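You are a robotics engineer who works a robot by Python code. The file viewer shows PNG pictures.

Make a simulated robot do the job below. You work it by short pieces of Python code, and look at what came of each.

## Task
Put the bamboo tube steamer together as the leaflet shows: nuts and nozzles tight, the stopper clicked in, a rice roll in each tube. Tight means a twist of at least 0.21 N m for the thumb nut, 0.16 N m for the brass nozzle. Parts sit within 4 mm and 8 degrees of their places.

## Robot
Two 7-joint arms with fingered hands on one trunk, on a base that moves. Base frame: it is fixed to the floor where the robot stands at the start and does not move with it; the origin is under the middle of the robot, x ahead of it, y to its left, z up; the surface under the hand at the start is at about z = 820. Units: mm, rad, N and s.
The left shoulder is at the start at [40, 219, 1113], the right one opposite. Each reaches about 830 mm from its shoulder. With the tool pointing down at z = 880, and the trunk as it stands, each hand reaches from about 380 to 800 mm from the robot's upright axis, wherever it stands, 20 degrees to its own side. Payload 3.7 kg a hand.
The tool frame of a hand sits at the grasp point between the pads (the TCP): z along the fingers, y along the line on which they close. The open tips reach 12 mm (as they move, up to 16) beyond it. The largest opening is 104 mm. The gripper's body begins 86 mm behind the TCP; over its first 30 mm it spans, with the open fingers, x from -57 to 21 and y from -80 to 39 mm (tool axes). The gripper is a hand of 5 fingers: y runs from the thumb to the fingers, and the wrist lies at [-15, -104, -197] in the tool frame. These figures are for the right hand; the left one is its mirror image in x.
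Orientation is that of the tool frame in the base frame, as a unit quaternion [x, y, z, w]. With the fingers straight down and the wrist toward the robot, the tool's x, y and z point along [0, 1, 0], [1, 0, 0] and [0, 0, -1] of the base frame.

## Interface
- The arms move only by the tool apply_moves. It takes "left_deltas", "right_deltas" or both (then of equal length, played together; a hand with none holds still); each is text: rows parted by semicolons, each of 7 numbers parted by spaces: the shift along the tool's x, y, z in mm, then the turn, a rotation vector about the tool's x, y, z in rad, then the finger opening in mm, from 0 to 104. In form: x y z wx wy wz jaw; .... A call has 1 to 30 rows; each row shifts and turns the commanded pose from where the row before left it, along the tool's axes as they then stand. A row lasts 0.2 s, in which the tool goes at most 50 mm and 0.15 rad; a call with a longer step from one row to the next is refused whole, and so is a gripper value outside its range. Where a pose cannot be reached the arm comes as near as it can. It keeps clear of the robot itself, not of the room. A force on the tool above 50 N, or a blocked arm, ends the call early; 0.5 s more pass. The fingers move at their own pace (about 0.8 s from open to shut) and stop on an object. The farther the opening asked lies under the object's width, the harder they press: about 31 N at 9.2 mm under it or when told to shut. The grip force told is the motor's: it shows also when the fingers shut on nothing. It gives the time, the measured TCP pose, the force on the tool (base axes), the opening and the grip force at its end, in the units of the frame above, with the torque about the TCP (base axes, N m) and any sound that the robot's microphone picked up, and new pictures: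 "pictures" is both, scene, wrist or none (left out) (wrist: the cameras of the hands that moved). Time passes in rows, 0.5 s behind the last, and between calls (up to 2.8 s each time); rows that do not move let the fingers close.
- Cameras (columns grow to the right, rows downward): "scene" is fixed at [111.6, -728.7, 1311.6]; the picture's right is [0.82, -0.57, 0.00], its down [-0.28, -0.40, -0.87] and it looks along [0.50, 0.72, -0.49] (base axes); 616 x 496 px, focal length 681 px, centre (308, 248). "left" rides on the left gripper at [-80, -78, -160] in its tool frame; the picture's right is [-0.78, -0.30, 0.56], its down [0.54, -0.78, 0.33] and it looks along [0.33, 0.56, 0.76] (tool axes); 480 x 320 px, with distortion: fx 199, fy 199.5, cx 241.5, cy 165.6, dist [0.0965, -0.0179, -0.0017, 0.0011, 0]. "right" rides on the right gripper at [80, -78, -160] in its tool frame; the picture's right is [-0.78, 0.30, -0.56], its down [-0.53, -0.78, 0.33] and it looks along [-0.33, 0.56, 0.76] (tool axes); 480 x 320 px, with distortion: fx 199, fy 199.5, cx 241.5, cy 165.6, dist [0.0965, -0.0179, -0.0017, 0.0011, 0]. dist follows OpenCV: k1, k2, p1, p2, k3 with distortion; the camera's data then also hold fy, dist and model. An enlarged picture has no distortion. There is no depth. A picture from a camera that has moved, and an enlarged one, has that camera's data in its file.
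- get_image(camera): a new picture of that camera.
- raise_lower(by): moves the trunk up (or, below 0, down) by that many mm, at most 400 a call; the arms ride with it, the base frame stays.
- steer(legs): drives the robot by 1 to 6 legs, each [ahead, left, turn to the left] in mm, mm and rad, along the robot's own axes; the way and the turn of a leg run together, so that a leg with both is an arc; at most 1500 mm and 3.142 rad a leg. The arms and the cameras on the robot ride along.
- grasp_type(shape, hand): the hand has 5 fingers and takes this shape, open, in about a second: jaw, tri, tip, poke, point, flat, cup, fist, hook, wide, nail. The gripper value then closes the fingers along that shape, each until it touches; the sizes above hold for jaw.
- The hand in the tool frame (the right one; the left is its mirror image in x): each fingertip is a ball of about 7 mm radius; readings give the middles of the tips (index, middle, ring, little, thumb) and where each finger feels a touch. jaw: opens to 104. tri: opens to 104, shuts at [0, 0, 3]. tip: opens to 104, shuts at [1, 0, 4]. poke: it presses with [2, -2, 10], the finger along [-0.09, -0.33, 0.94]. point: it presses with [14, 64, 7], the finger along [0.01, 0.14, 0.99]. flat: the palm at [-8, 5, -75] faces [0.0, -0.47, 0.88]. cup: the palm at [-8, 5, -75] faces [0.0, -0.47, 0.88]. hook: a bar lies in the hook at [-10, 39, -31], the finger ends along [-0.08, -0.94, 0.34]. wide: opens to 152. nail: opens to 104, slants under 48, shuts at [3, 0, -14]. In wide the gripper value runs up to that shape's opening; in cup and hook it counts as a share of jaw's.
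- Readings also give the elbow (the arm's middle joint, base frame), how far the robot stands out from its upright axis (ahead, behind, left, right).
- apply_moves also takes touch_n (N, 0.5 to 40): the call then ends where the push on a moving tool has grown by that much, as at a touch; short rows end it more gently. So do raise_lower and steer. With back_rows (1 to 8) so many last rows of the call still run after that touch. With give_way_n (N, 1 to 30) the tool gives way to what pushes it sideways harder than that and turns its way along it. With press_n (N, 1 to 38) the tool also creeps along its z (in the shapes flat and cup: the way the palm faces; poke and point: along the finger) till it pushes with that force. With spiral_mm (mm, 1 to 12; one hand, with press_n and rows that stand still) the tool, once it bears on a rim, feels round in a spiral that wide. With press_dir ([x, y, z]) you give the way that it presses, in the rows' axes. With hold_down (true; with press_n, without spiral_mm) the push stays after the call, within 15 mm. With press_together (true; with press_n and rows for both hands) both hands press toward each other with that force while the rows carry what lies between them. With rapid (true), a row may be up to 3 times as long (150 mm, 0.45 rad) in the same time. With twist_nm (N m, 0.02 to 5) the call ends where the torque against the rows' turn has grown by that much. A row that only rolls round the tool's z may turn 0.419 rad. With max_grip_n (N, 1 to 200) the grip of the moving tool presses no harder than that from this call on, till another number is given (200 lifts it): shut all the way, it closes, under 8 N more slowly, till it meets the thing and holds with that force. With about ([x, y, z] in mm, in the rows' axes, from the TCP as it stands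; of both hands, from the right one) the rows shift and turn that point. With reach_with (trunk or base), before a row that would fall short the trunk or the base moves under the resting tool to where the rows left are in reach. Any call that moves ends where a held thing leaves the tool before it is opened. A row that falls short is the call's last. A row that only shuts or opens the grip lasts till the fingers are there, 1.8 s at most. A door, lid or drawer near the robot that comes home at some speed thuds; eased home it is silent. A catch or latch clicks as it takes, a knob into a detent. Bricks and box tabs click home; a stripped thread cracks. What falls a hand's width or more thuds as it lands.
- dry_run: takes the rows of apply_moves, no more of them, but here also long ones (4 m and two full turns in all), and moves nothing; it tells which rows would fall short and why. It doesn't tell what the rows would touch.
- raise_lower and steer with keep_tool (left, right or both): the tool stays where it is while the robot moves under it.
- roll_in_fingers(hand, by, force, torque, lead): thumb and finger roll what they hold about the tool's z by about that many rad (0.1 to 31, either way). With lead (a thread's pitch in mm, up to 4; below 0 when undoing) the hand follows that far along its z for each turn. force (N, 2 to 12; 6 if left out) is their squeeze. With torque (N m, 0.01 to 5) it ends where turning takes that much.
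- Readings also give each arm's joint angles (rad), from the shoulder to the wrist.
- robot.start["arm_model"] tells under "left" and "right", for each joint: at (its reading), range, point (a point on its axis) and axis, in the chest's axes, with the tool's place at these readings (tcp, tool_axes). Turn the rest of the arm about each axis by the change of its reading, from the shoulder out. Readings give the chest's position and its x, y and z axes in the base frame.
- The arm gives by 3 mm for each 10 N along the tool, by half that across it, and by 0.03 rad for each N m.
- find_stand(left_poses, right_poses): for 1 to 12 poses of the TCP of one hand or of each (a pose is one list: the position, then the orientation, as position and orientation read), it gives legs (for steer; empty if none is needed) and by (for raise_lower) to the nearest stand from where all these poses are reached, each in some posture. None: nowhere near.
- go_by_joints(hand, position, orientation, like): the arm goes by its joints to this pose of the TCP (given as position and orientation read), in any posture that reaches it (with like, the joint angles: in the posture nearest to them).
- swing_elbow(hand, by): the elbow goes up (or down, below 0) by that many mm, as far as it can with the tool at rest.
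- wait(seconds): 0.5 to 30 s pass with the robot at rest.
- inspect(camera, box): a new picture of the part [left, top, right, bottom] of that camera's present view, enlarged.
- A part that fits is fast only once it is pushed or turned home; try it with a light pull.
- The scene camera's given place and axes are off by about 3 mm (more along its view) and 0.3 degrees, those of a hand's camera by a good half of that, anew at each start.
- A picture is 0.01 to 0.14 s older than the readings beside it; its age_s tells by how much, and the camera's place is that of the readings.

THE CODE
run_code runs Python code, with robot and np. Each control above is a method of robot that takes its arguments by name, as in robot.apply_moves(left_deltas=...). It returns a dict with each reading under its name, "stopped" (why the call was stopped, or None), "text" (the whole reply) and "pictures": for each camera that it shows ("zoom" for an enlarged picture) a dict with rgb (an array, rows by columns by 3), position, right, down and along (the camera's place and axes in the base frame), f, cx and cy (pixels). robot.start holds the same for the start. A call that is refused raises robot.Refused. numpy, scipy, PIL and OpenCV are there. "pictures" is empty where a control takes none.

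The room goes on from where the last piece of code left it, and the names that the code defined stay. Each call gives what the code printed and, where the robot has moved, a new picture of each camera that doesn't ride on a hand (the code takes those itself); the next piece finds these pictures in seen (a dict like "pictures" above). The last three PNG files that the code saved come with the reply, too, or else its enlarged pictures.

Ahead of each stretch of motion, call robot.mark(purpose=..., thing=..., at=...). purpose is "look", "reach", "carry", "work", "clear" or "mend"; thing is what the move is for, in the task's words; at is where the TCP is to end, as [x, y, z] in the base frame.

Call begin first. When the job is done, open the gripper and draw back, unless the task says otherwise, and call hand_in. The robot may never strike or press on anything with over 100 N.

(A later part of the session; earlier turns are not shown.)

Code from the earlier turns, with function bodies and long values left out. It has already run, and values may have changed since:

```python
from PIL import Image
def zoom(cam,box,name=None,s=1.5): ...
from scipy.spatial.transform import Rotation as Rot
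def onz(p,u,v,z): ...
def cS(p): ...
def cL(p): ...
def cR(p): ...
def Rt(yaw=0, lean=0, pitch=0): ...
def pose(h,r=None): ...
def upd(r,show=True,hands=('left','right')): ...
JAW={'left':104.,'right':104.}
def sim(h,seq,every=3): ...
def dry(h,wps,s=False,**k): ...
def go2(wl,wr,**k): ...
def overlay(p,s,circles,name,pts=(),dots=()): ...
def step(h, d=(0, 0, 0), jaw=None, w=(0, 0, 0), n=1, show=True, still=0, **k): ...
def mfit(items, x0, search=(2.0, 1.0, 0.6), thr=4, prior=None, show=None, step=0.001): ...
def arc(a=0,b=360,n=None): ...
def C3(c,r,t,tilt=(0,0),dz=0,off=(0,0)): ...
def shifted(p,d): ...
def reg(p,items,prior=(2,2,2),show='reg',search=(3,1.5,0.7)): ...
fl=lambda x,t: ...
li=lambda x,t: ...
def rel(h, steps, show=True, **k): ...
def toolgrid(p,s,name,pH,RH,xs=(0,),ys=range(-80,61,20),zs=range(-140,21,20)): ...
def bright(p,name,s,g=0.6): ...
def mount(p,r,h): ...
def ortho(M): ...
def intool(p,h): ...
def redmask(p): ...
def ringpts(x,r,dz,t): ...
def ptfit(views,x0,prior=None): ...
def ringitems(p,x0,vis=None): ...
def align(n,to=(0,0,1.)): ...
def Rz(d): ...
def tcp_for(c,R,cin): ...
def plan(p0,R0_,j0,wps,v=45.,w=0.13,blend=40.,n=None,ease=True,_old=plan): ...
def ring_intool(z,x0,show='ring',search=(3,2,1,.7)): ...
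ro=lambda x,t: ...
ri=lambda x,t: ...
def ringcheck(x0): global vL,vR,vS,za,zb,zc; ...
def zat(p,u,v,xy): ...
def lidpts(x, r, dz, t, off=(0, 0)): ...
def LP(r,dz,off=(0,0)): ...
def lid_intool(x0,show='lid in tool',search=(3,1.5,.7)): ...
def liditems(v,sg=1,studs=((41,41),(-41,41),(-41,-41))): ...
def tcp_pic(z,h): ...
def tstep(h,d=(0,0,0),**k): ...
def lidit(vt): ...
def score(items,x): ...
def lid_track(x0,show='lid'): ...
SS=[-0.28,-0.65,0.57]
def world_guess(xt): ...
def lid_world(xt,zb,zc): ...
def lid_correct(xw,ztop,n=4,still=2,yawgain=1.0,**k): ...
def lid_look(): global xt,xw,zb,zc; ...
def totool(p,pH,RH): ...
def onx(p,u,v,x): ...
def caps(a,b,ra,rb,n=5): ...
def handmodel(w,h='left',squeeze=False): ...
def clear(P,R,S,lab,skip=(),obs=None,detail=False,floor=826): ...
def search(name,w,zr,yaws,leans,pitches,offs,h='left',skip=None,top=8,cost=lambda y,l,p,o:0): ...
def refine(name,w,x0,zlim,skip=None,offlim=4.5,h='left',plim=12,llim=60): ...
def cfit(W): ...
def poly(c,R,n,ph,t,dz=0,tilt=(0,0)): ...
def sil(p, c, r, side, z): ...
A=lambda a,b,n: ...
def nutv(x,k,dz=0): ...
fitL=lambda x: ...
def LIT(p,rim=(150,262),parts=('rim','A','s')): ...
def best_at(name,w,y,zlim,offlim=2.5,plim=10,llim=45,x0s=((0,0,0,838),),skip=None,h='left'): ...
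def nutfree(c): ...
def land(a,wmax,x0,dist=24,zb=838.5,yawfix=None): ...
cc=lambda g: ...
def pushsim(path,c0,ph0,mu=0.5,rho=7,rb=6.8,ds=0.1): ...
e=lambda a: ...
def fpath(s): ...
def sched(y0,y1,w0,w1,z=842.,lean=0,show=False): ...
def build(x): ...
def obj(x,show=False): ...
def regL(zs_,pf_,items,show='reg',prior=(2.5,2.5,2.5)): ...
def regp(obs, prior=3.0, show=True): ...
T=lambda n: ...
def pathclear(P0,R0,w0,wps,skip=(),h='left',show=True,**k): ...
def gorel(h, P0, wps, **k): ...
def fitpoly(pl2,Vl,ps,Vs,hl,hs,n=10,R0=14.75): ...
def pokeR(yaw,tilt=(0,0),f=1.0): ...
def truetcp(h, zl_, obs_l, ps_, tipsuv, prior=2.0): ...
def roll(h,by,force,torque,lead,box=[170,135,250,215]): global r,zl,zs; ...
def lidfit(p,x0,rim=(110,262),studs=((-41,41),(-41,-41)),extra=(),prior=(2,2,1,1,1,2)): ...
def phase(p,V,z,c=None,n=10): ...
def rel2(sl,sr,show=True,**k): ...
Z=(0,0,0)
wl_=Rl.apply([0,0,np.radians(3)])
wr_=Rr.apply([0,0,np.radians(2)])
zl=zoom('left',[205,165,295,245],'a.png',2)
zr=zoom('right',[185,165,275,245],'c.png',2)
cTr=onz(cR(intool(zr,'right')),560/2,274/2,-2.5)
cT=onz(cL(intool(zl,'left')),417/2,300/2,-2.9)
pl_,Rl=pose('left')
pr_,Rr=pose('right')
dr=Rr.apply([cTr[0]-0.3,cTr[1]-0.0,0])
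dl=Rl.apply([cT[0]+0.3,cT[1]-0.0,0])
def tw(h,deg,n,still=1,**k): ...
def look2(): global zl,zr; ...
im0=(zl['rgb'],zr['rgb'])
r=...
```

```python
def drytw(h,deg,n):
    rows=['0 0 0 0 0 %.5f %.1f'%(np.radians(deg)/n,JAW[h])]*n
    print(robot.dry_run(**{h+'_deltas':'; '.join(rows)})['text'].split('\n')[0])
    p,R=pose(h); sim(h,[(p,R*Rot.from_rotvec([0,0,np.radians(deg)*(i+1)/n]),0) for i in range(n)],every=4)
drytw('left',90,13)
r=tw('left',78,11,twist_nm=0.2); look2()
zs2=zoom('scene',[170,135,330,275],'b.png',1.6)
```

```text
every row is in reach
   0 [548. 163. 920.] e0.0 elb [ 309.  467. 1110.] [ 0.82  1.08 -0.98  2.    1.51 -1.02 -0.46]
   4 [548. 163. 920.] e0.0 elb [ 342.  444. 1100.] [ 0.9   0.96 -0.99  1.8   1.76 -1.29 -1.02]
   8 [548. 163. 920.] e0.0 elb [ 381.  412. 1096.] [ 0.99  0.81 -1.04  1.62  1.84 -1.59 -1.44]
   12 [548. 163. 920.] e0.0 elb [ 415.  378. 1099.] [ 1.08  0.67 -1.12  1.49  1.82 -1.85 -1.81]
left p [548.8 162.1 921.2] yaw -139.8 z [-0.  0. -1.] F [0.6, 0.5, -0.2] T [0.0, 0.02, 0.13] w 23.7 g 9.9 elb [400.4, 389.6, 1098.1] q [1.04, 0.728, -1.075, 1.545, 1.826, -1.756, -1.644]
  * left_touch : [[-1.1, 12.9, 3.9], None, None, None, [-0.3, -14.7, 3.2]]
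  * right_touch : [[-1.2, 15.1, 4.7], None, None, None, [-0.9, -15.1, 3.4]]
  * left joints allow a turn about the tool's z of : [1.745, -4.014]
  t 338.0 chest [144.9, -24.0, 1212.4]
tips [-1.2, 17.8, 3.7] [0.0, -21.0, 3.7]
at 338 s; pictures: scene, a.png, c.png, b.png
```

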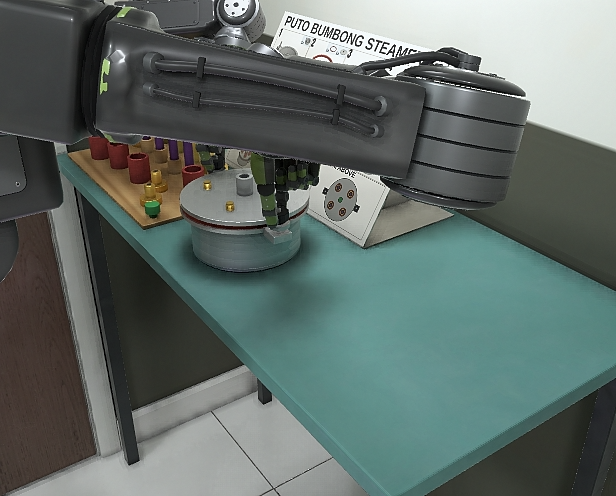

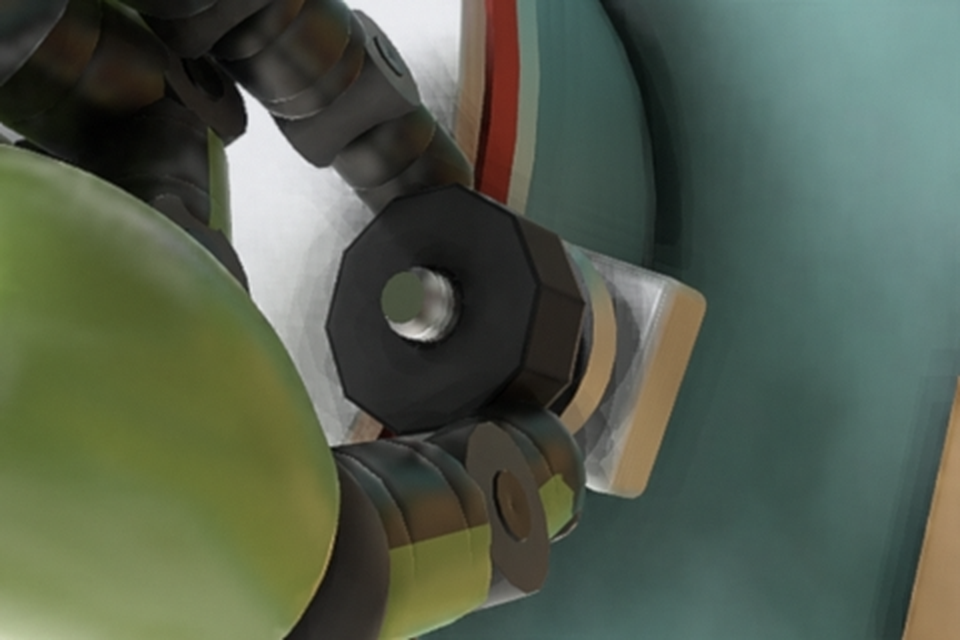

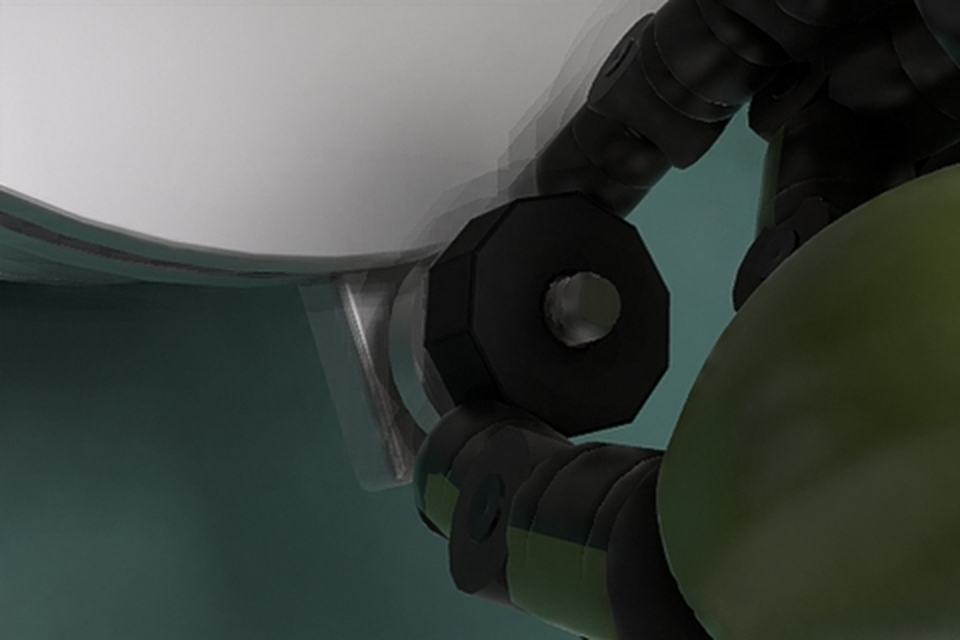

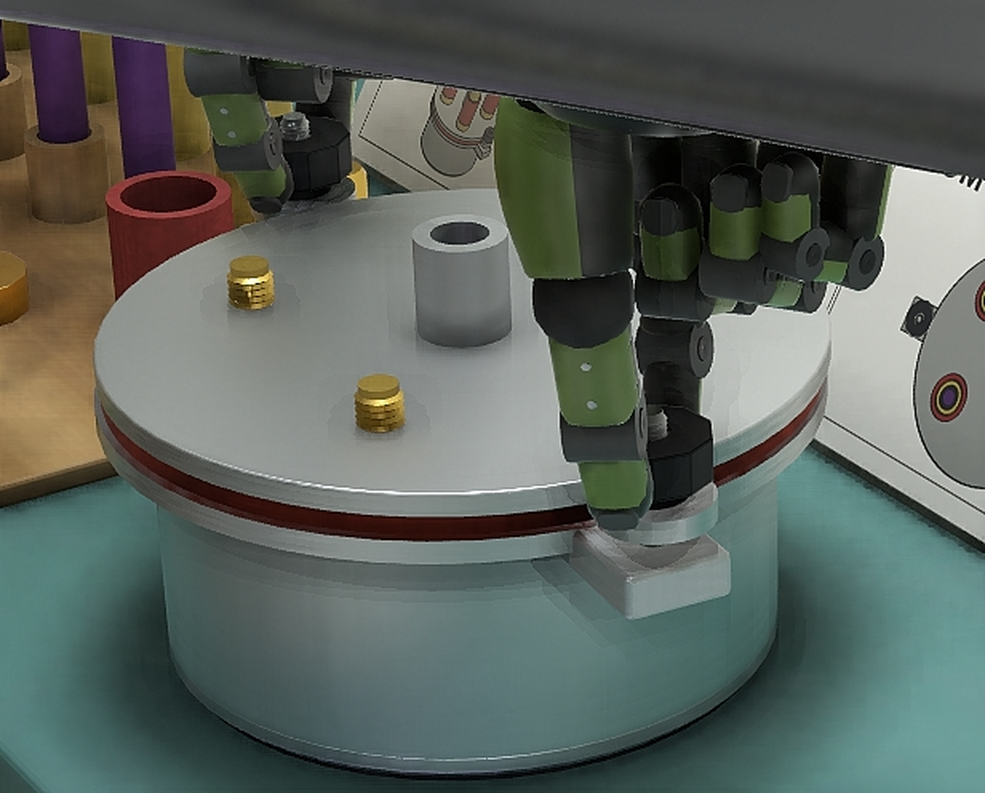

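```python
def nutphase(h,z,V,hole,zt=-2.7):
    pt=(cL if h=='left' else cR)(intool(z,h)); c=onz(pt,hole[0]/2,hole[1]/2,zt); print('centre in tool',c); return phase(pt,np.array(V)/2,zt,c=c[:2])[1]
nutphase('left',zl,[(402,195),(457,184),(512,215),(538,285),(523,364),(345,397),(327,329),(344,253)],(428,305))
rows=['0 0 0 0 0 0 0']*2+['0 0 0 0 0 0.06 0']*5+['0 0 0 0 0 0 0']
r=robot.apply_moves(left_deltas='; '.join(rows),max_grip_n=16,twist_nm=0.14); upd(r,hands=('left',)); print(r['left_fingertips'][0],r['left_fingertips'][4]); look2()
```

```text
centre in tool [-1.76 -0.68 -2.7 ]
centre [-1.68 -0.97] R 14.8 vertex phase -17.0 [24. 19. 19. 19. 18. 18. 17. 18.]
left p [548.5 162.  921.1] yaw -156.6 z [-0.01  0.   -1.  ] F [1.6, 2.5, 0.0] T [0.02, -0.03, 0.2] w 23.6 g 15.8 elb [421.6, 376.0, 1114.0] q [1.148, 0.668, -1.223, 1.484, 1.852, -1.85, -1.88]
  * left_touch : [[-1.2, 13.2, 3.2], None, None, None, [-1.6, -15.2, 3.2]]
  * right_touch : [[-1.2, 14.7, 3.5], None, None, None, [-1.3, -15.4, 2.5]]
  * left joints allow a turn about the tool's z of : [1.396, -4.363]
  t 339.7 chest [145.3, -23.8, 1212.3]
[-0.2, 16.5, 3.2] [-0.6, -20.1, 2.9]
at 340 s; pictures: scene, a.png, c.png
```

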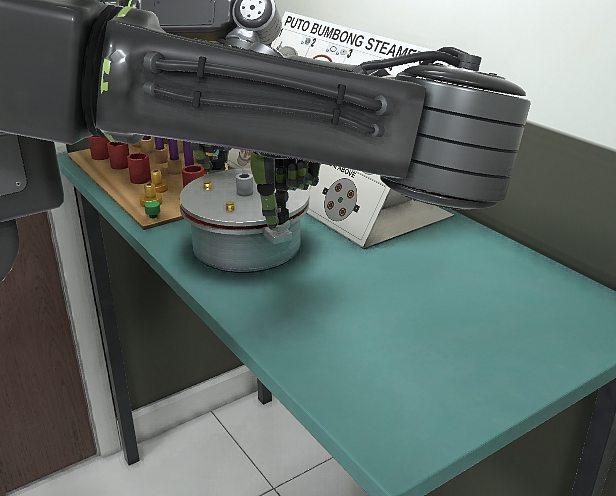

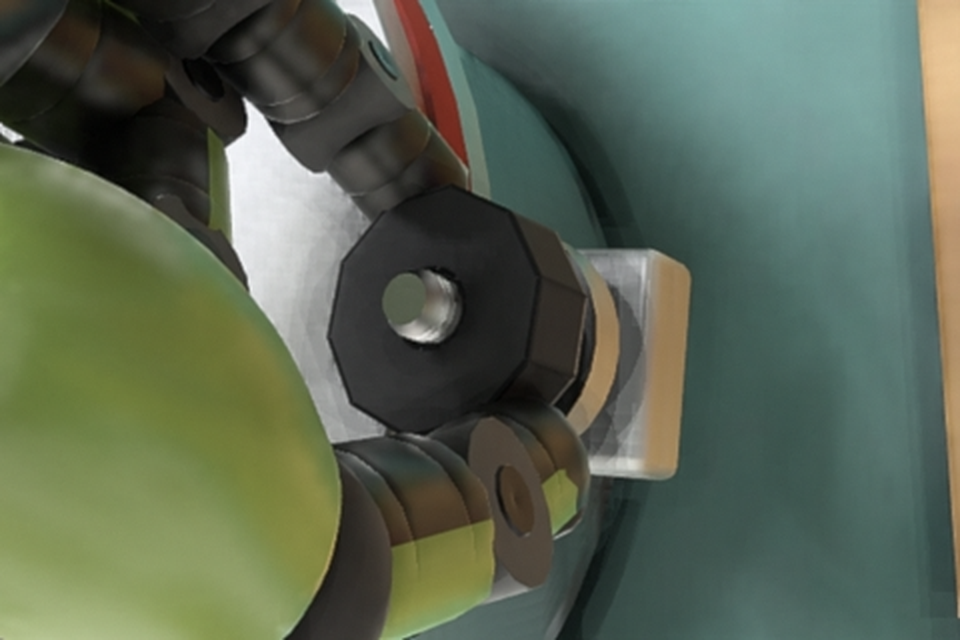

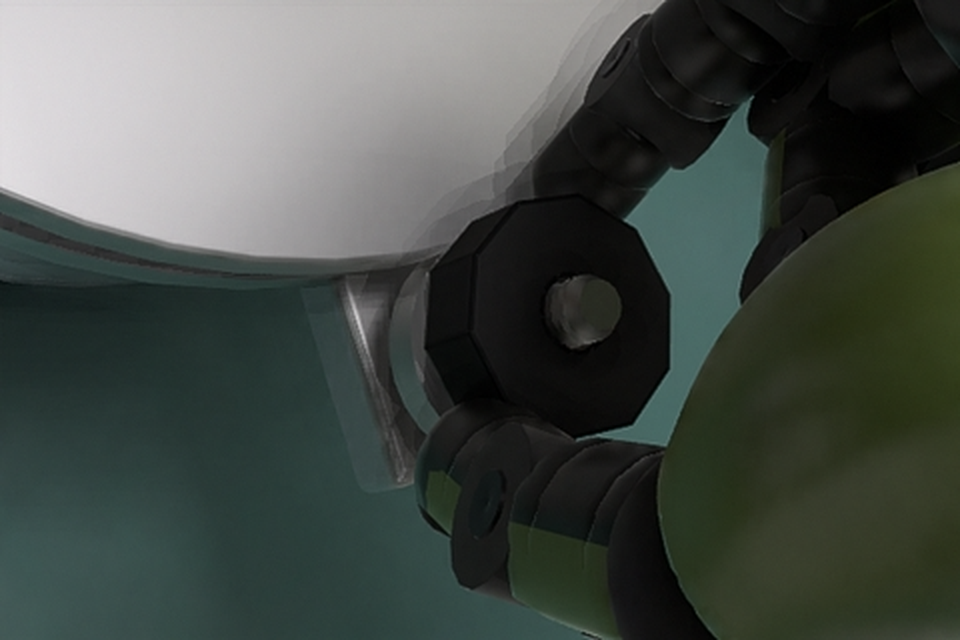

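```python
rows=['0 0 0 0 0 0 0']*1+['0 0 0 0 0 0.055 0']*6+['0 0 0 0 0 0 0']
print(robot.dry_run(left_deltas='; '.join(rows))['text'].split('\n')[0])
r=robot.apply_moves(left_deltas='; '.join(rows),max_grip_n=19,twist_nm=0.1); upd(r,hands=('left',)); print(r['left_fingertips'][0],r['left_fingertips'][4]); look2()
```

```text
every row is in reach
left p [548.2 163.4 920. ] yaw -175.6 z [ 0. -0. -1.] F [2.3, -0.5, -0.1] T [-0.01, -0.05, 0.27] w 23.0 g 19.0 elb [444.2, 359.8, 1149.4] q [1.319, 0.62, -1.492, 1.466, 1.899, -1.861, -2.159]
  * left_touch : [[-1.9, 12.5, 4.3], None, None, None, [-1.1, -14.7, 2.9]]
  * right_touch : [[-0.5, 15.2, 4.1], None, None, None, [-0.6, -15.2, 3.3]]
  * left joints allow a turn about the tool's z of : [1.047, -4.712]
  t 342.2 chest [145.5, -23.8, 1214.1]
[-2.2, 16.7, 4.3] [-0.6, -20.1, 2.9]
at 342 s; pictures: scene, a.png, c.png
```

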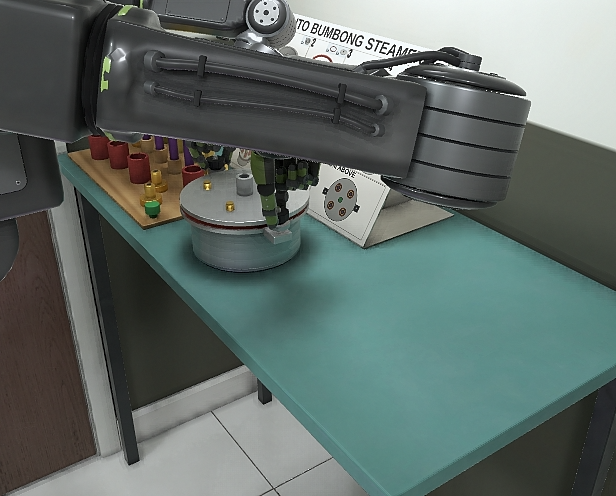

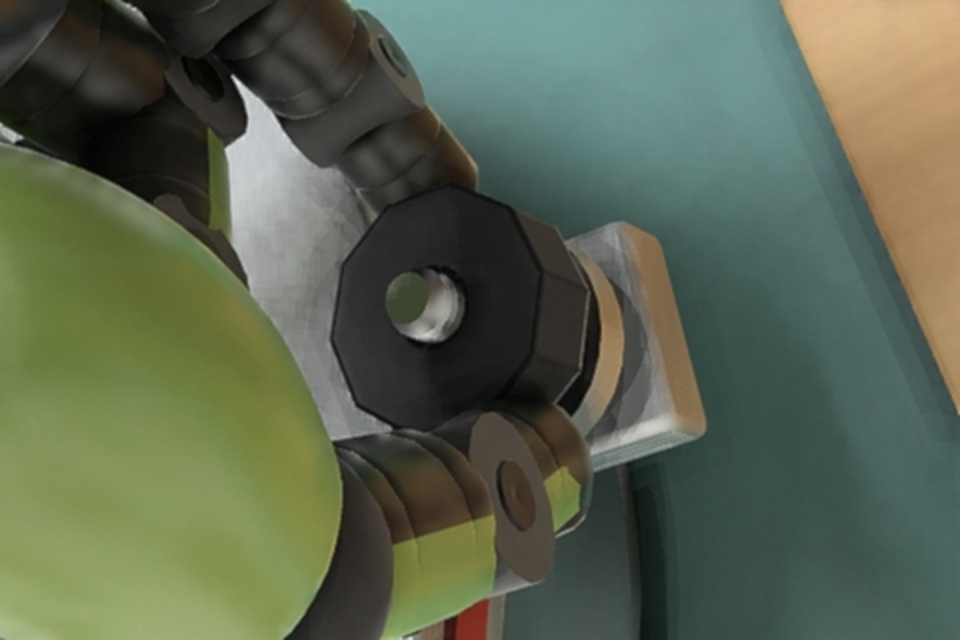

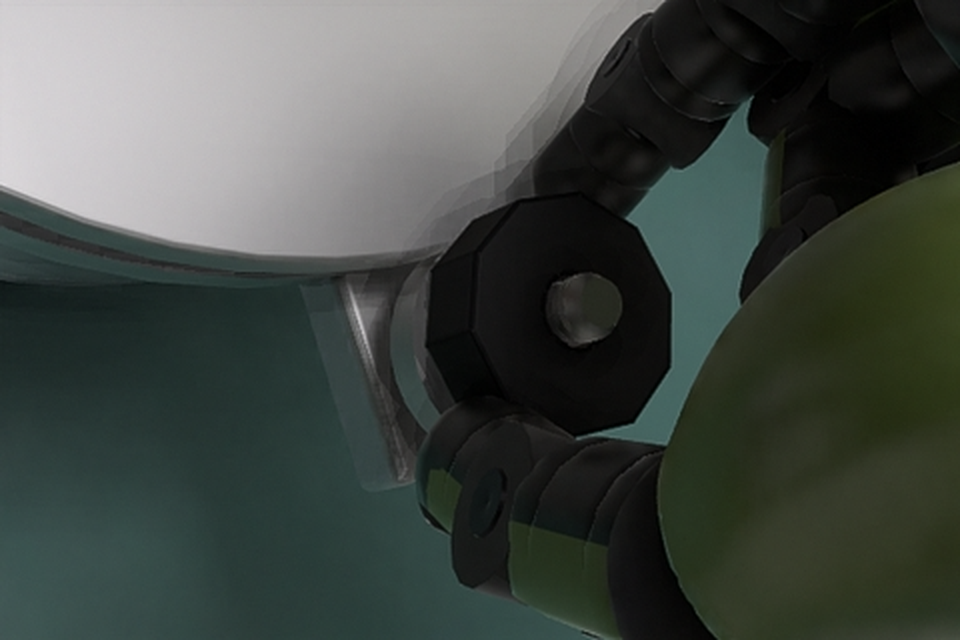

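```python
robot.mark(purpose='work',thing='first thumb nut (tighten)',at=[530,-46,921])
drytw('right',100,14)
r=tw('right',28,7,twist_nm=0.2,max_grip_n=13); print('left T',r['left_wrist_torque']); look2()
```

```text
every row is in reach
   0 [530. -46. 920.] e0.0 elb [ 447. -409. 1143.] [ 1.32  0.6  -1.67  2.2  -2.47  1.2  -1.99]
   4 [530. -46. 920.] e0.0 elb [ 464. -362. 1118.] [ 1.25  0.44 -1.62  2.19 -2.56  1.64 -1.51]
   8 [530. -46. 920.] e0.2 elb [ 473. -308. 1098.] [ 1.19  0.26 -1.57  2.07 -2.51  2.01 -1.1 ]
   12 [530. -46. 920.] e0.0 elb [ 498. -259. 1164.] [ 1.43  0.1  -1.76  1.87 -2.06  2.01 -0.49]
   13 [530. -46. 920.] e0.0 elb [ 499. -250. 1171.] [ 1.45  0.08 -1.77  1.81 -1.97  2.01 -0.39]
STOPPED: stopped in row 8 (right hand): the torque grew by the amount asked; the commanded pose is now the measured one
right p [530.4 -46.2 920.3] yaw 13.8 z [ 0.  0. -1.] F [0.6, -1.1, 1.4] T [0.03, 0.0, 0.21] w 23.2 g 13.3 elb [454.7, -379.9, 1127.5] q [1.267, 0.501, -1.634, 2.217, -2.557, 1.511, -1.637]
  * left_touch : [[-2.4, 13.0, 3.8], None, None, None, [-0.9, -15.1, 3.0]]
  * right_touch : [[-0.4, 14.9, 3.7], None, None, None, [-1.6, -14.6, 3.1]]
  * right joints allow a turn about the tool's z of : [5.061, -1.047]
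  * stopped in row 8 (right hand) : the torque grew by the amount asked; the commanded pose is now the measured one
  t 345.3 chest [145.9, -24.1, 1214.1]
tips [1.6, 18.6, 3.9] [-3.2, -18.7, 3.5]
left T [-0.01, -0.04, 0.23]
at 345 s; pictures: scene, a.png, c.png
```

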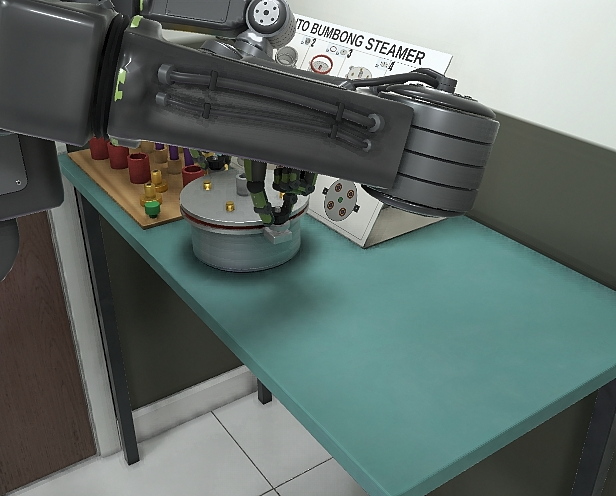

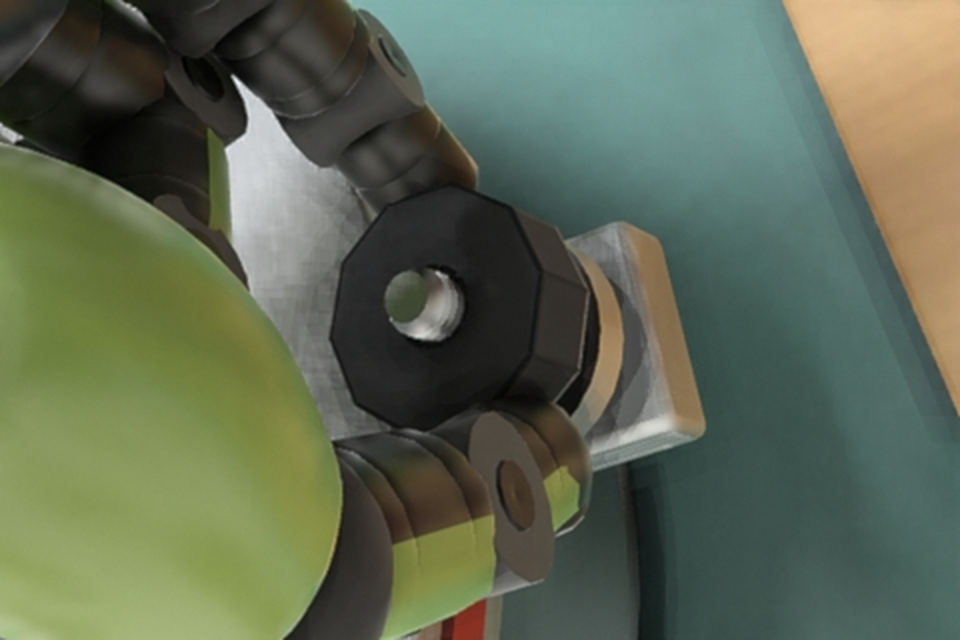

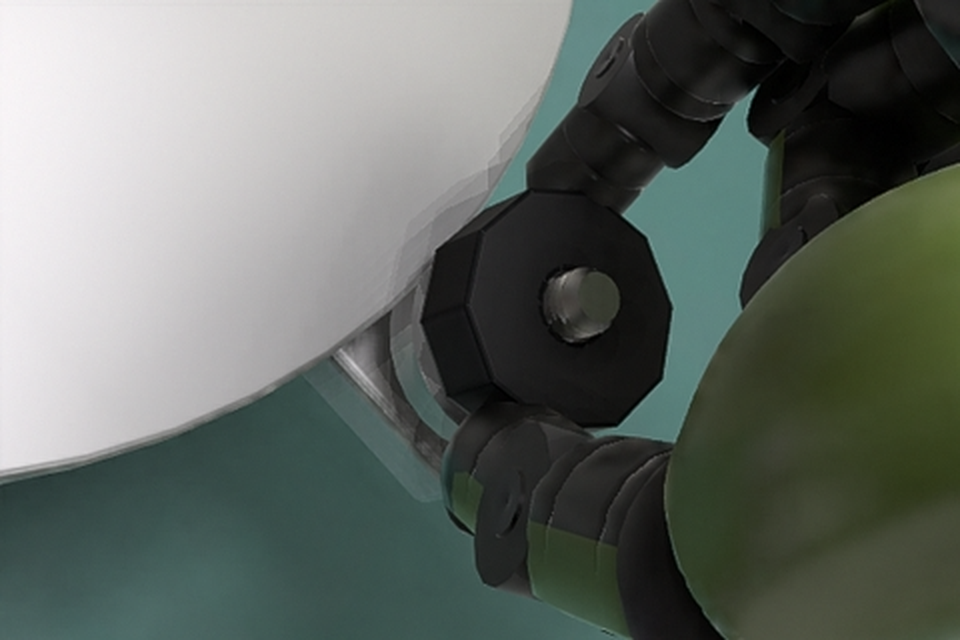

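```python
ph0=nutphase('right',zr,[(527,188),(584,193),(648,238),(671,309),(662,379),(616,426),(466,305),(483,231)],(571,305))
rl=['0 0 0 0 0 0 0']+['0 0 0 0 0 0.028 0']*6+['0 0 0 0 0 0 0']
rr=['0 0 0 0 0 0 0']+['0 0 0 0 0 0.05 0']*6+['0 0 0 0 0 0 0']
r=robot.apply_moves(left_deltas='; '.join(rl),right_deltas='; '.join(rr),max_grip_n=19,twist_nm=0.13); upd(r); print(r['right_fingertips'][0],r['right_fingertips'][4]); look2()
```

```text
centre in tool [-0.53  0.75 -2.7 ]
centre [-0.89  0.77] R 14.7 vertex phase 8.1 [ 7.  5. 10. 10.  8.  8.  8.  9.]
STOPPED: stopped in row 5 (right hand): the torque grew by the amount asked; the commanded pose is now the measured one
left p [548.5 163.5 919.9] yaw -178.7 z [-0.  0. -1.] F [1.8, -0.2, 0.6] T [-0.03, 0.02, 0.24] w 23.0 g 18.9 elb [449.9, 360.7, 1162.8] q [1.382, 0.607, -1.59, 1.464, 1.934, -1.833, -2.217]
right p [529.9 -46.  920.2] yaw 7.1 z [-0.  0. -1.] F [0.9, -0.7, 0.5] T [0.04, -0.04, 0.33] w 22.6 g 19.3 elb [458.4, -366.0, 1122.3] q [1.251, 0.459, -1.623, 2.206, -2.564, 1.611, -1.534]
  * left_touch : [[-1.9, 12.4, 3.5], None, None, None, [-0.2, -15.1, 2.8]]
  * right_touch : [[0.6, 14.3, 3.4], None, None, None, [-1.2, -14.5, 1.7]]
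  * left joints allow a turn about the tool's z of : [1.047, -4.712]
  * right joints allow a turn about the tool's z of : [4.887, -1.047]
  * stopped in row 5 (right hand) : the torque grew by the amount asked; the commanded pose is now the measured one
  t 347.0 chest [145.9, -24.1, 1214.2]
[1.6, 18.6, 3.9] [-1.0, -18.6, 3.7]
at 347 s; pictures: scene, a.png, c.png
```

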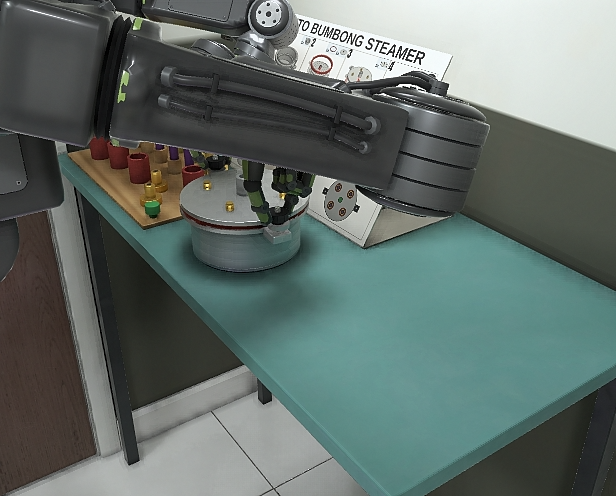

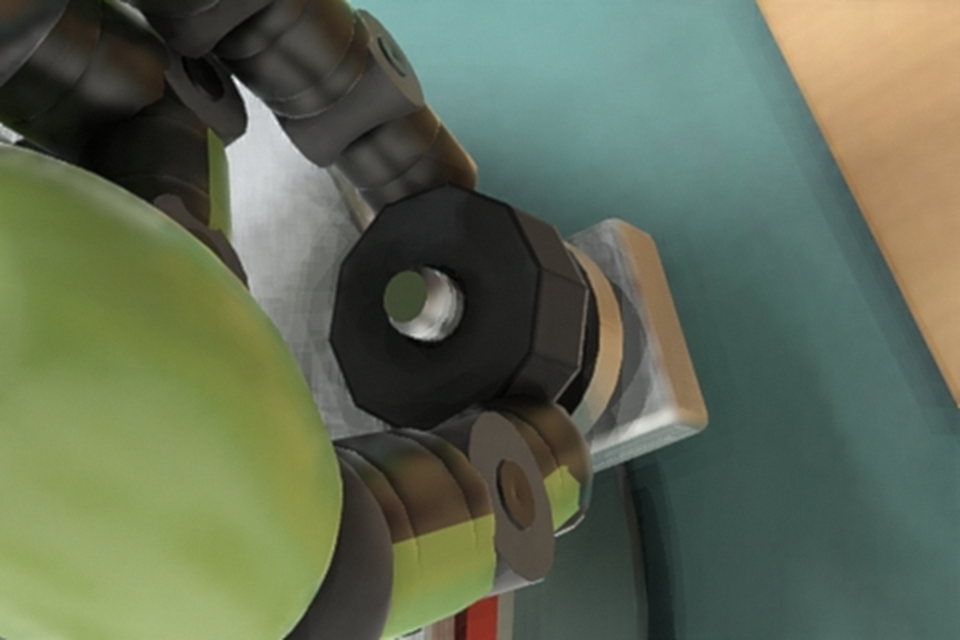

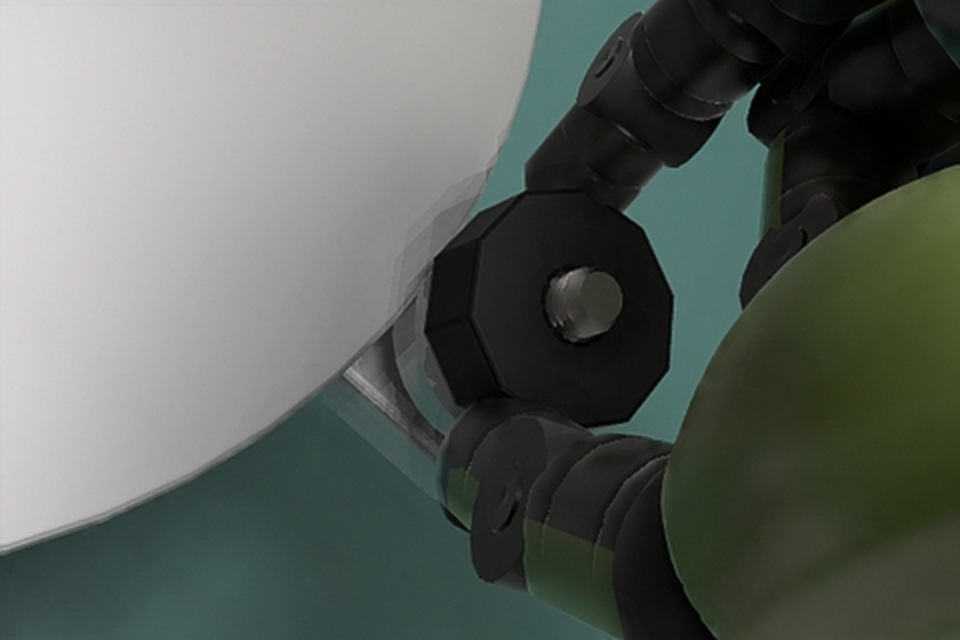

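```python
robot.mark(purpose='work',thing='second thumb nut (tighten)',at=[548,163,920])
r=tw('left',12,4,twist_nm=0.08); print('right T',r['right_wrist_torque']); look2()
nutphase('left',zl,[(390,191),(450,184),(511,206),(539,269),(533,344),(352,403),(330,338),(339,262)],(431,304))
```

```text
STOPPED: stopped in row 4 (right hand): the held thing left the tool; the commanded pose is now the measured one
left p [552.  164.9 919.8] yaw 174.6 z [-0.   -0.01 -1.  ] F [1.9, -0.6, 0.4] T [-0.02, 0.0, 0.08] w 21.9 g 19.6 elb [453.7, 350.6, 1176.9] q [1.433, 0.583, -1.672, 1.464, 1.941, -1.831, -2.32]
  * left_touch : [[-3.6, 11.3, 2.7], None, None, None, [5.8, -14.0, 2.7]]
  * right_touch : [None, None, None, None, [1.2, -7.7, 2.1]]
  * left joints allow a turn about the tool's z of : [0.873, -4.887]
  * stopped in row 4 (right hand) : the held thing left the tool; the commanded pose is now the measured one
  t 348.1 chest [146.4, -23.4, 1215.2]
tips [-4.9, 14.8, 1.9] [4.9, -19.1, 1.7]
right T [0.01, 0.04, -0.03]
centre in tool [-2.18 -0.77 -2.7 ]
centre [-2.03 -0.57] R 15.0 vertex phase 13.2 [17. 14. 15. 13. 10. 14. 12. 12.]
at 348 s; pictures: scene, a.png, c.png
```

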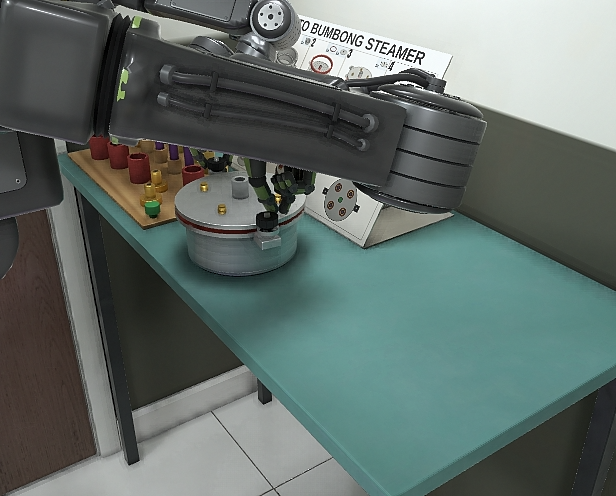

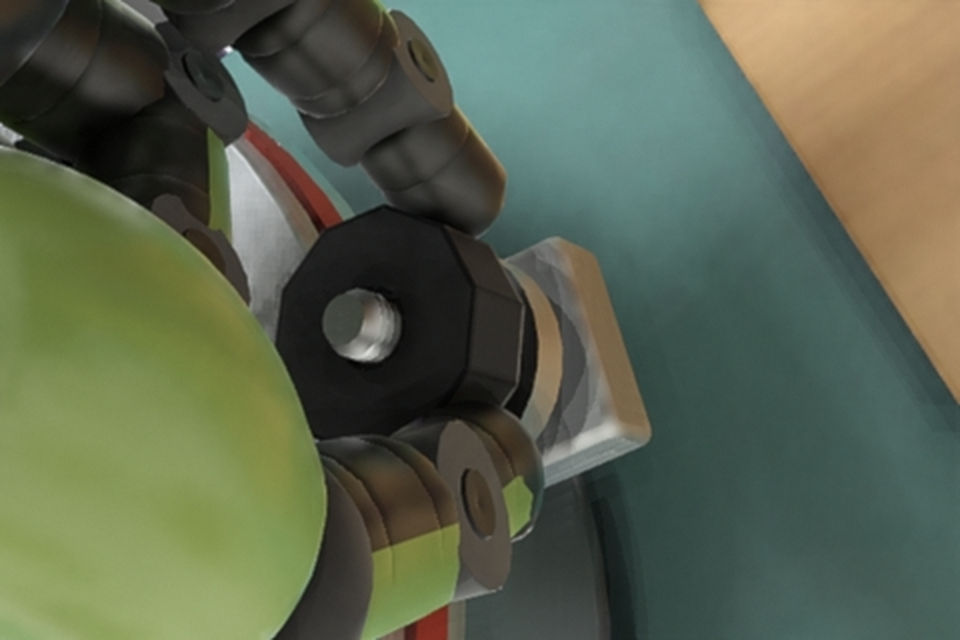

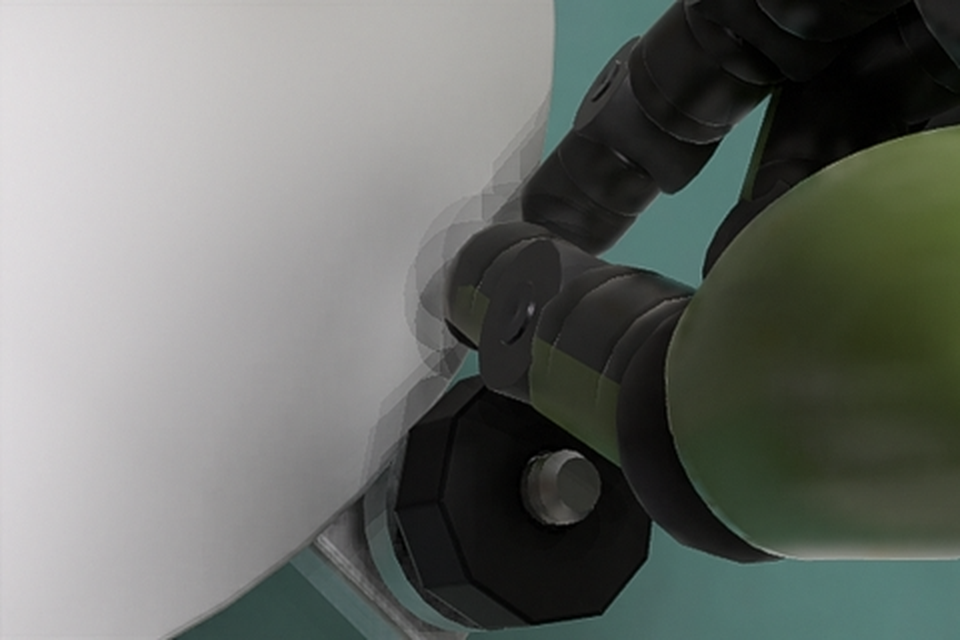

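```python
robot.mark(purpose='clear',thing='thumb nuts',at=[530,-46,960])
r=rel2([(Z,None,38),(Z,None,38),(Z,None,38)],[((0,1,12),None,0),((0,0,14),None,0),((0,0,14),None,36)])
print(r['left_fingertips'][0],r['left_fingertips'][4])
zl=zoom('left',[205,165,295,245],'a.png',2)
zs2=zoom('scene',[160,140,320,280],'b.png',1.6)
zr=zoom('right',[60,40,300,280],'c.png',2)
```

```text
left p [552.1 165.4 920.1] yaw 174.6 z [-0. -0. -1.] F [0.1, -0.6, -0.4] T [0.04, 0.0, -0.03] w 40.1 g 0.1 elb [453.7, 350.6, 1176.9] q [1.433, 0.583, -1.672, 1.461, 1.939, -1.834, -2.327]
right p [529.5 -44.5 963.1] yaw 6.6 z [-0.  0. -1.] F [0.1, 0.6, 0.3] T [0.01, 0.0, 0.0] w 34.2 g 0.0 elb [467.5, -363.2, 1143.5] q [1.323, 0.447, -1.548, 2.238, -2.447, 1.679, -1.538]
  * left joints allow a turn about the tool's z of : [0.873, -4.887]
  * right joints allow a turn about the tool's z of : [4.887, -1.047]
  t 350.4 chest [144.7, -24.2, 1215.5]
[-0.5, 25.9, 4.0] [0.7, -27.3, 3.5]
at 350 s; pictures: scene, a.png, b.png, c.png
```

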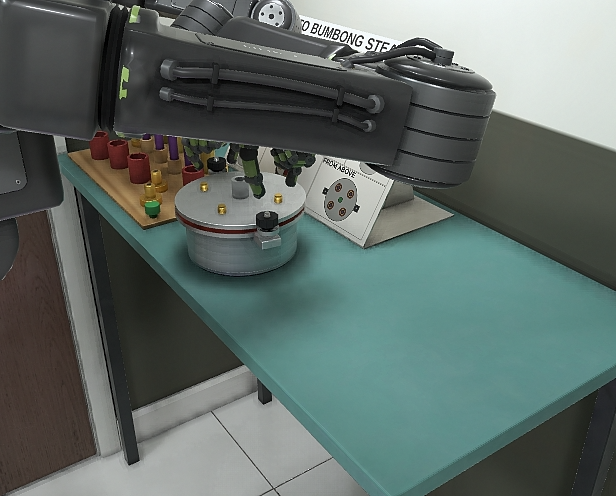

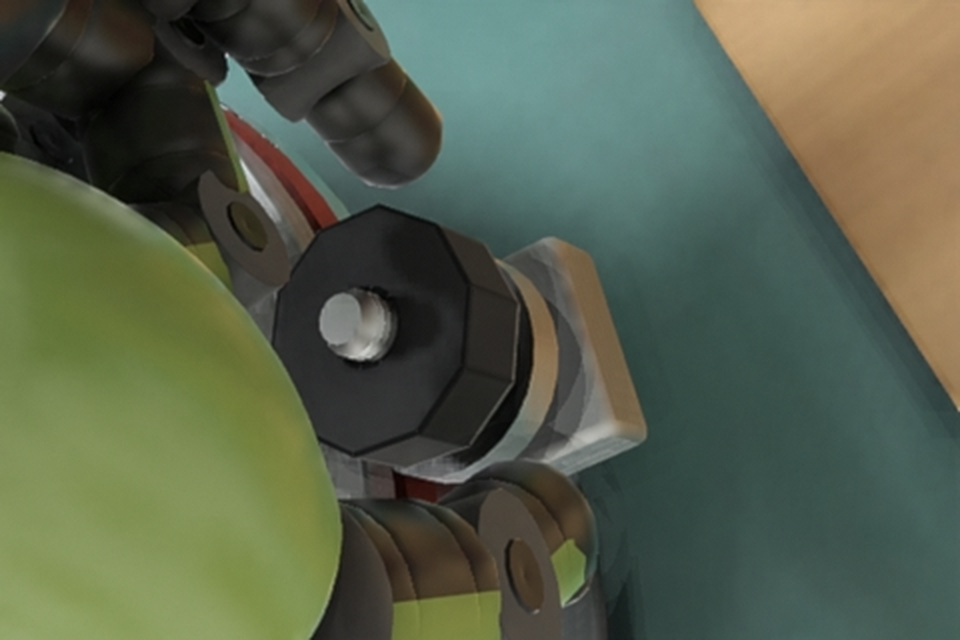

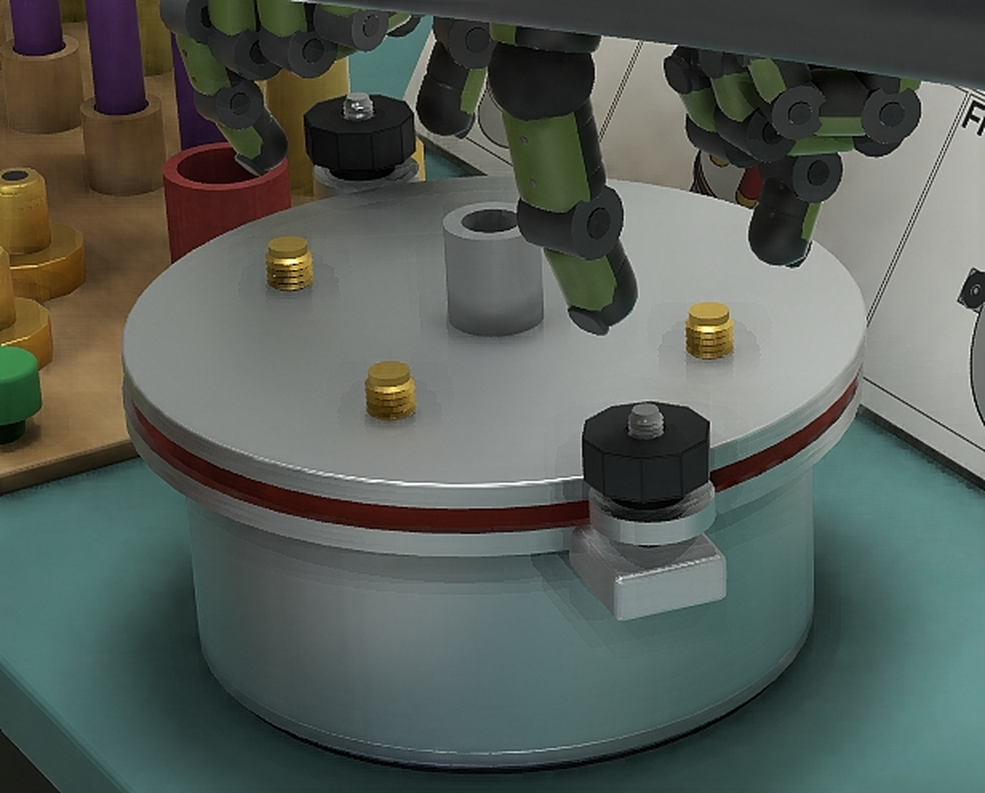

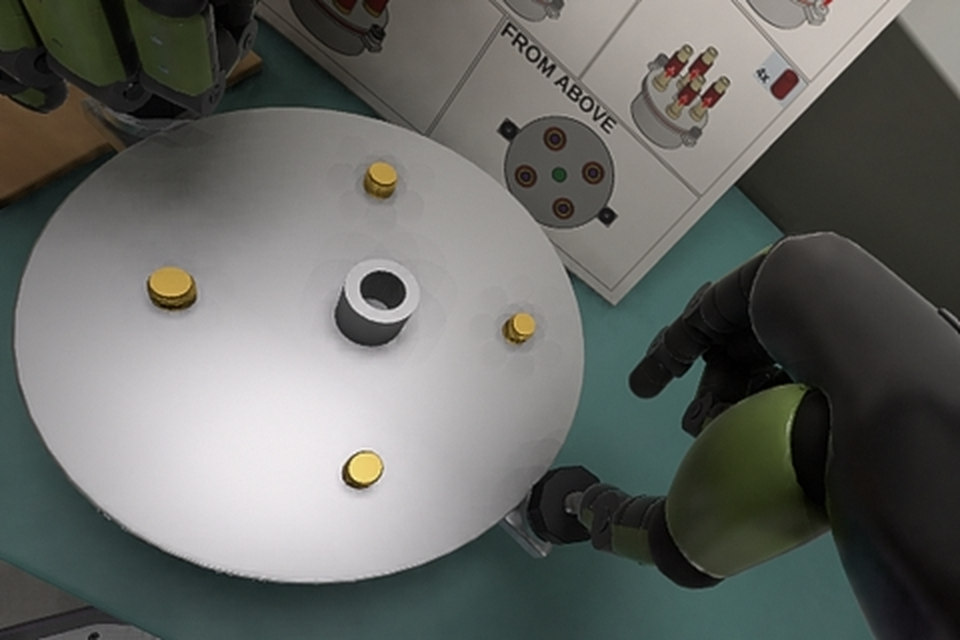

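```python
ps2=shifted(cS(zs2),SS); stA=onz(ps2,357/1.6,99/1.6,928); stB=onz(ps2,645/1.6,409/1.6,928); print(stA,stB,(stA+stB)/2,np.degrees(np.arctan2(-(stA-stB)[0],(stA-stB)[1])))
TL=truetcp('left',zl,[((339/2,319/2),stA)],ps2,{0:(262/1.6,146/1.6),4:(441/1.6,110/1.6)})
pl_,Rl=pose('left'); cT=Rl.inv().apply(np.r_[stA[:2],922.6]-TL); print(cT)
ph=nutphase('left',zl,[(381,205),(440,223),(469,284),(461,364),(417,430),(358,454),(322,228)],(364,325),cT[2])
dl=Rl.apply([cT[0]+1.0,cT[1]+0.2,cT[2]+2.7]); a=ph if ph<=0 else ph-36; a=ph if abs(ph)<8 else a; print(dl,a)
robot.mark(purpose='work',thing='second thumb nut (tighten)',at=[550,160,920])
r=rel('left',[(dl/2,Rl.apply([0,0,np.radians(a/3)]),38),(dl/2,Rl.apply([0,0,np.radians(a/3)]),38),(Z,Rl.apply([0,0,np.radians(a/3)]),38)])
zl=zoom('left',[205,165,295,245],'a.png',2)
```

```text
[548.03 154.03 928.  ] [512.61 -52.15 928.  ] [530.32  50.94 928.  ] -9.745464836566308
true tcp [549.74 161.52 920.42] d [-0.51 -3.8   1.23] res [0.08 0.37 0.03 0.   0.66 0.07]
[ 7.63  1.   -2.15]
centre in tool [ 7.54  1.69 -2.15]
centre [7.24 1.53] R 14.9 vertex phase 9.7 [12. 12. 10.  9.  8.  5. 12.]
[-2.01 -8.48 -0.51] -26.251634136714955
Traceback (most recent call last):
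  File "code162", line 7, in <module>
    r=rel('left',[(dl/2,Rl.apply([0,0,np.radians(a/3)]),38),(dl/2,Rl.apply([0,0,np.radians(a/3)]),38),(Z,Rl.apply([0,0,np.radians(a/3)]),38)])
  File "code26", line 8, in rel
    r=robot.apply_moves(**{h+'_deltas':rows_from(p,R,seq)},**k); JAW[h]=seq[-1][2]
Refused: row 1 steps farther than a row can; nothing moved
at 350 s; pictures: scene
```

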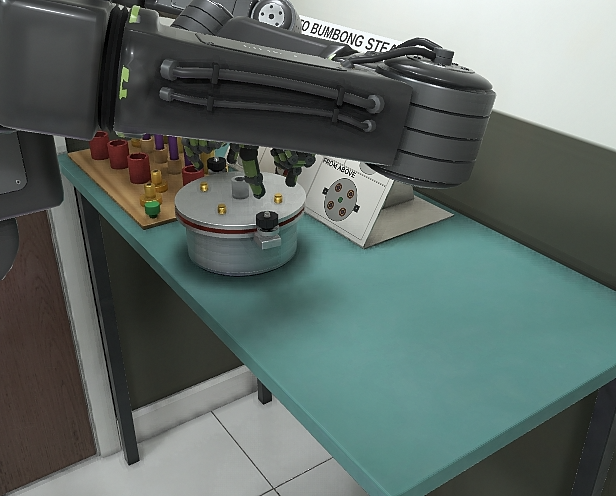

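```python
pr_,Rr=pose('right'); yl=174.6-360+26.3+108; print(yl)
wl=[((550.3,158,920.6),Rt(-150),42,3),((549.2,155.5,920.6),Rt(-100),42,3),((549.0,155.0,920.6),Rt(yl),38)]
wr=[((570,-80,1080),Rt(10),None,40),((600,-150,1270),Rt(15),None)]
dry('left',wl,s=True,w=0.145); 
r=go2(wl,wr,w=0.145)
zl=zoom('left',[205,165,295,245],'a.png',2); zs=zoom('scene',[175,125,255,205],'b.png',1.5); ps=shifted(cS(zs),SS)
```

```text
-51.099999999999994
18 rows: every row is in reach
   0 [552. 165. 920.] e0.1 elb [ 455.  353. 1175.] [ 1.43  0.59 -1.67  1.44  1.95 -1.82 -2.3 ]
   3 [551. 160. 920.] e0.0 elb [ 439.  377. 1171.] [ 1.4   0.68 -1.63  1.47  2.05 -1.66 -2.  ]
   6 [550. 157. 921.] e0.0 elb [ 413.  408. 1170.] [ 1.38  0.81 -1.6   1.56  2.09 -1.43 -1.67]
   9 [549. 156. 921.] e0.0 elb [ 380.  439. 1174.] [ 1.36  0.95 -1.6   1.72  2.05 -1.16 -1.31]
   12 [549. 155. 921.] e0.0 elb [ 350.  462. 1182.] [ 1.37  1.07 -1.65  1.9   1.88 -0.87 -0.84]
   15 [549. 155. 921.] e0.1 elb [ 330.  474. 1190.] [ 1.42  1.15 -1.73  2.08  1.44 -0.69 -0.12]
   17 [549. 155. 921.] e0.0 elb [ 327.  475. 1190.] [ 1.41  1.16 -1.74  2.13  1.23 -0.7   0.17]
left p [547.7 155.6 921.1] yaw -51.1 z [-0.  0. -1.] F [0.6, 0.7, 0.3] T [0.01, 0.01, -0.05] w 38.4 g 0.0 elb [324.1, 475.6, 1184.2] q [1.358, 1.161, -1.672, 2.147, 1.216, -0.733, 0.187]
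right p [ 600.5 -151.2 1268.7] yaw 14.9 z [-0.  0. -1.] F [0.7, -0.8, 1.2] T [0.01, 0.01, -0.01] w 34.2 g 0.2 elb [431.9, -422.4, 1299.0] q [1.862, 0.654, -1.066, 1.806, -1.695, 1.773, -2.281]
  * left joints allow a turn about the tool's z of : [3.316, -2.443]
  * right joints allow a turn about the tool's z of : [2.094, -0.524]
  t 354.5 chest [144.2, -24.5, 1213.6]
at 354 s; pictures: scene, a.png, b.png
```

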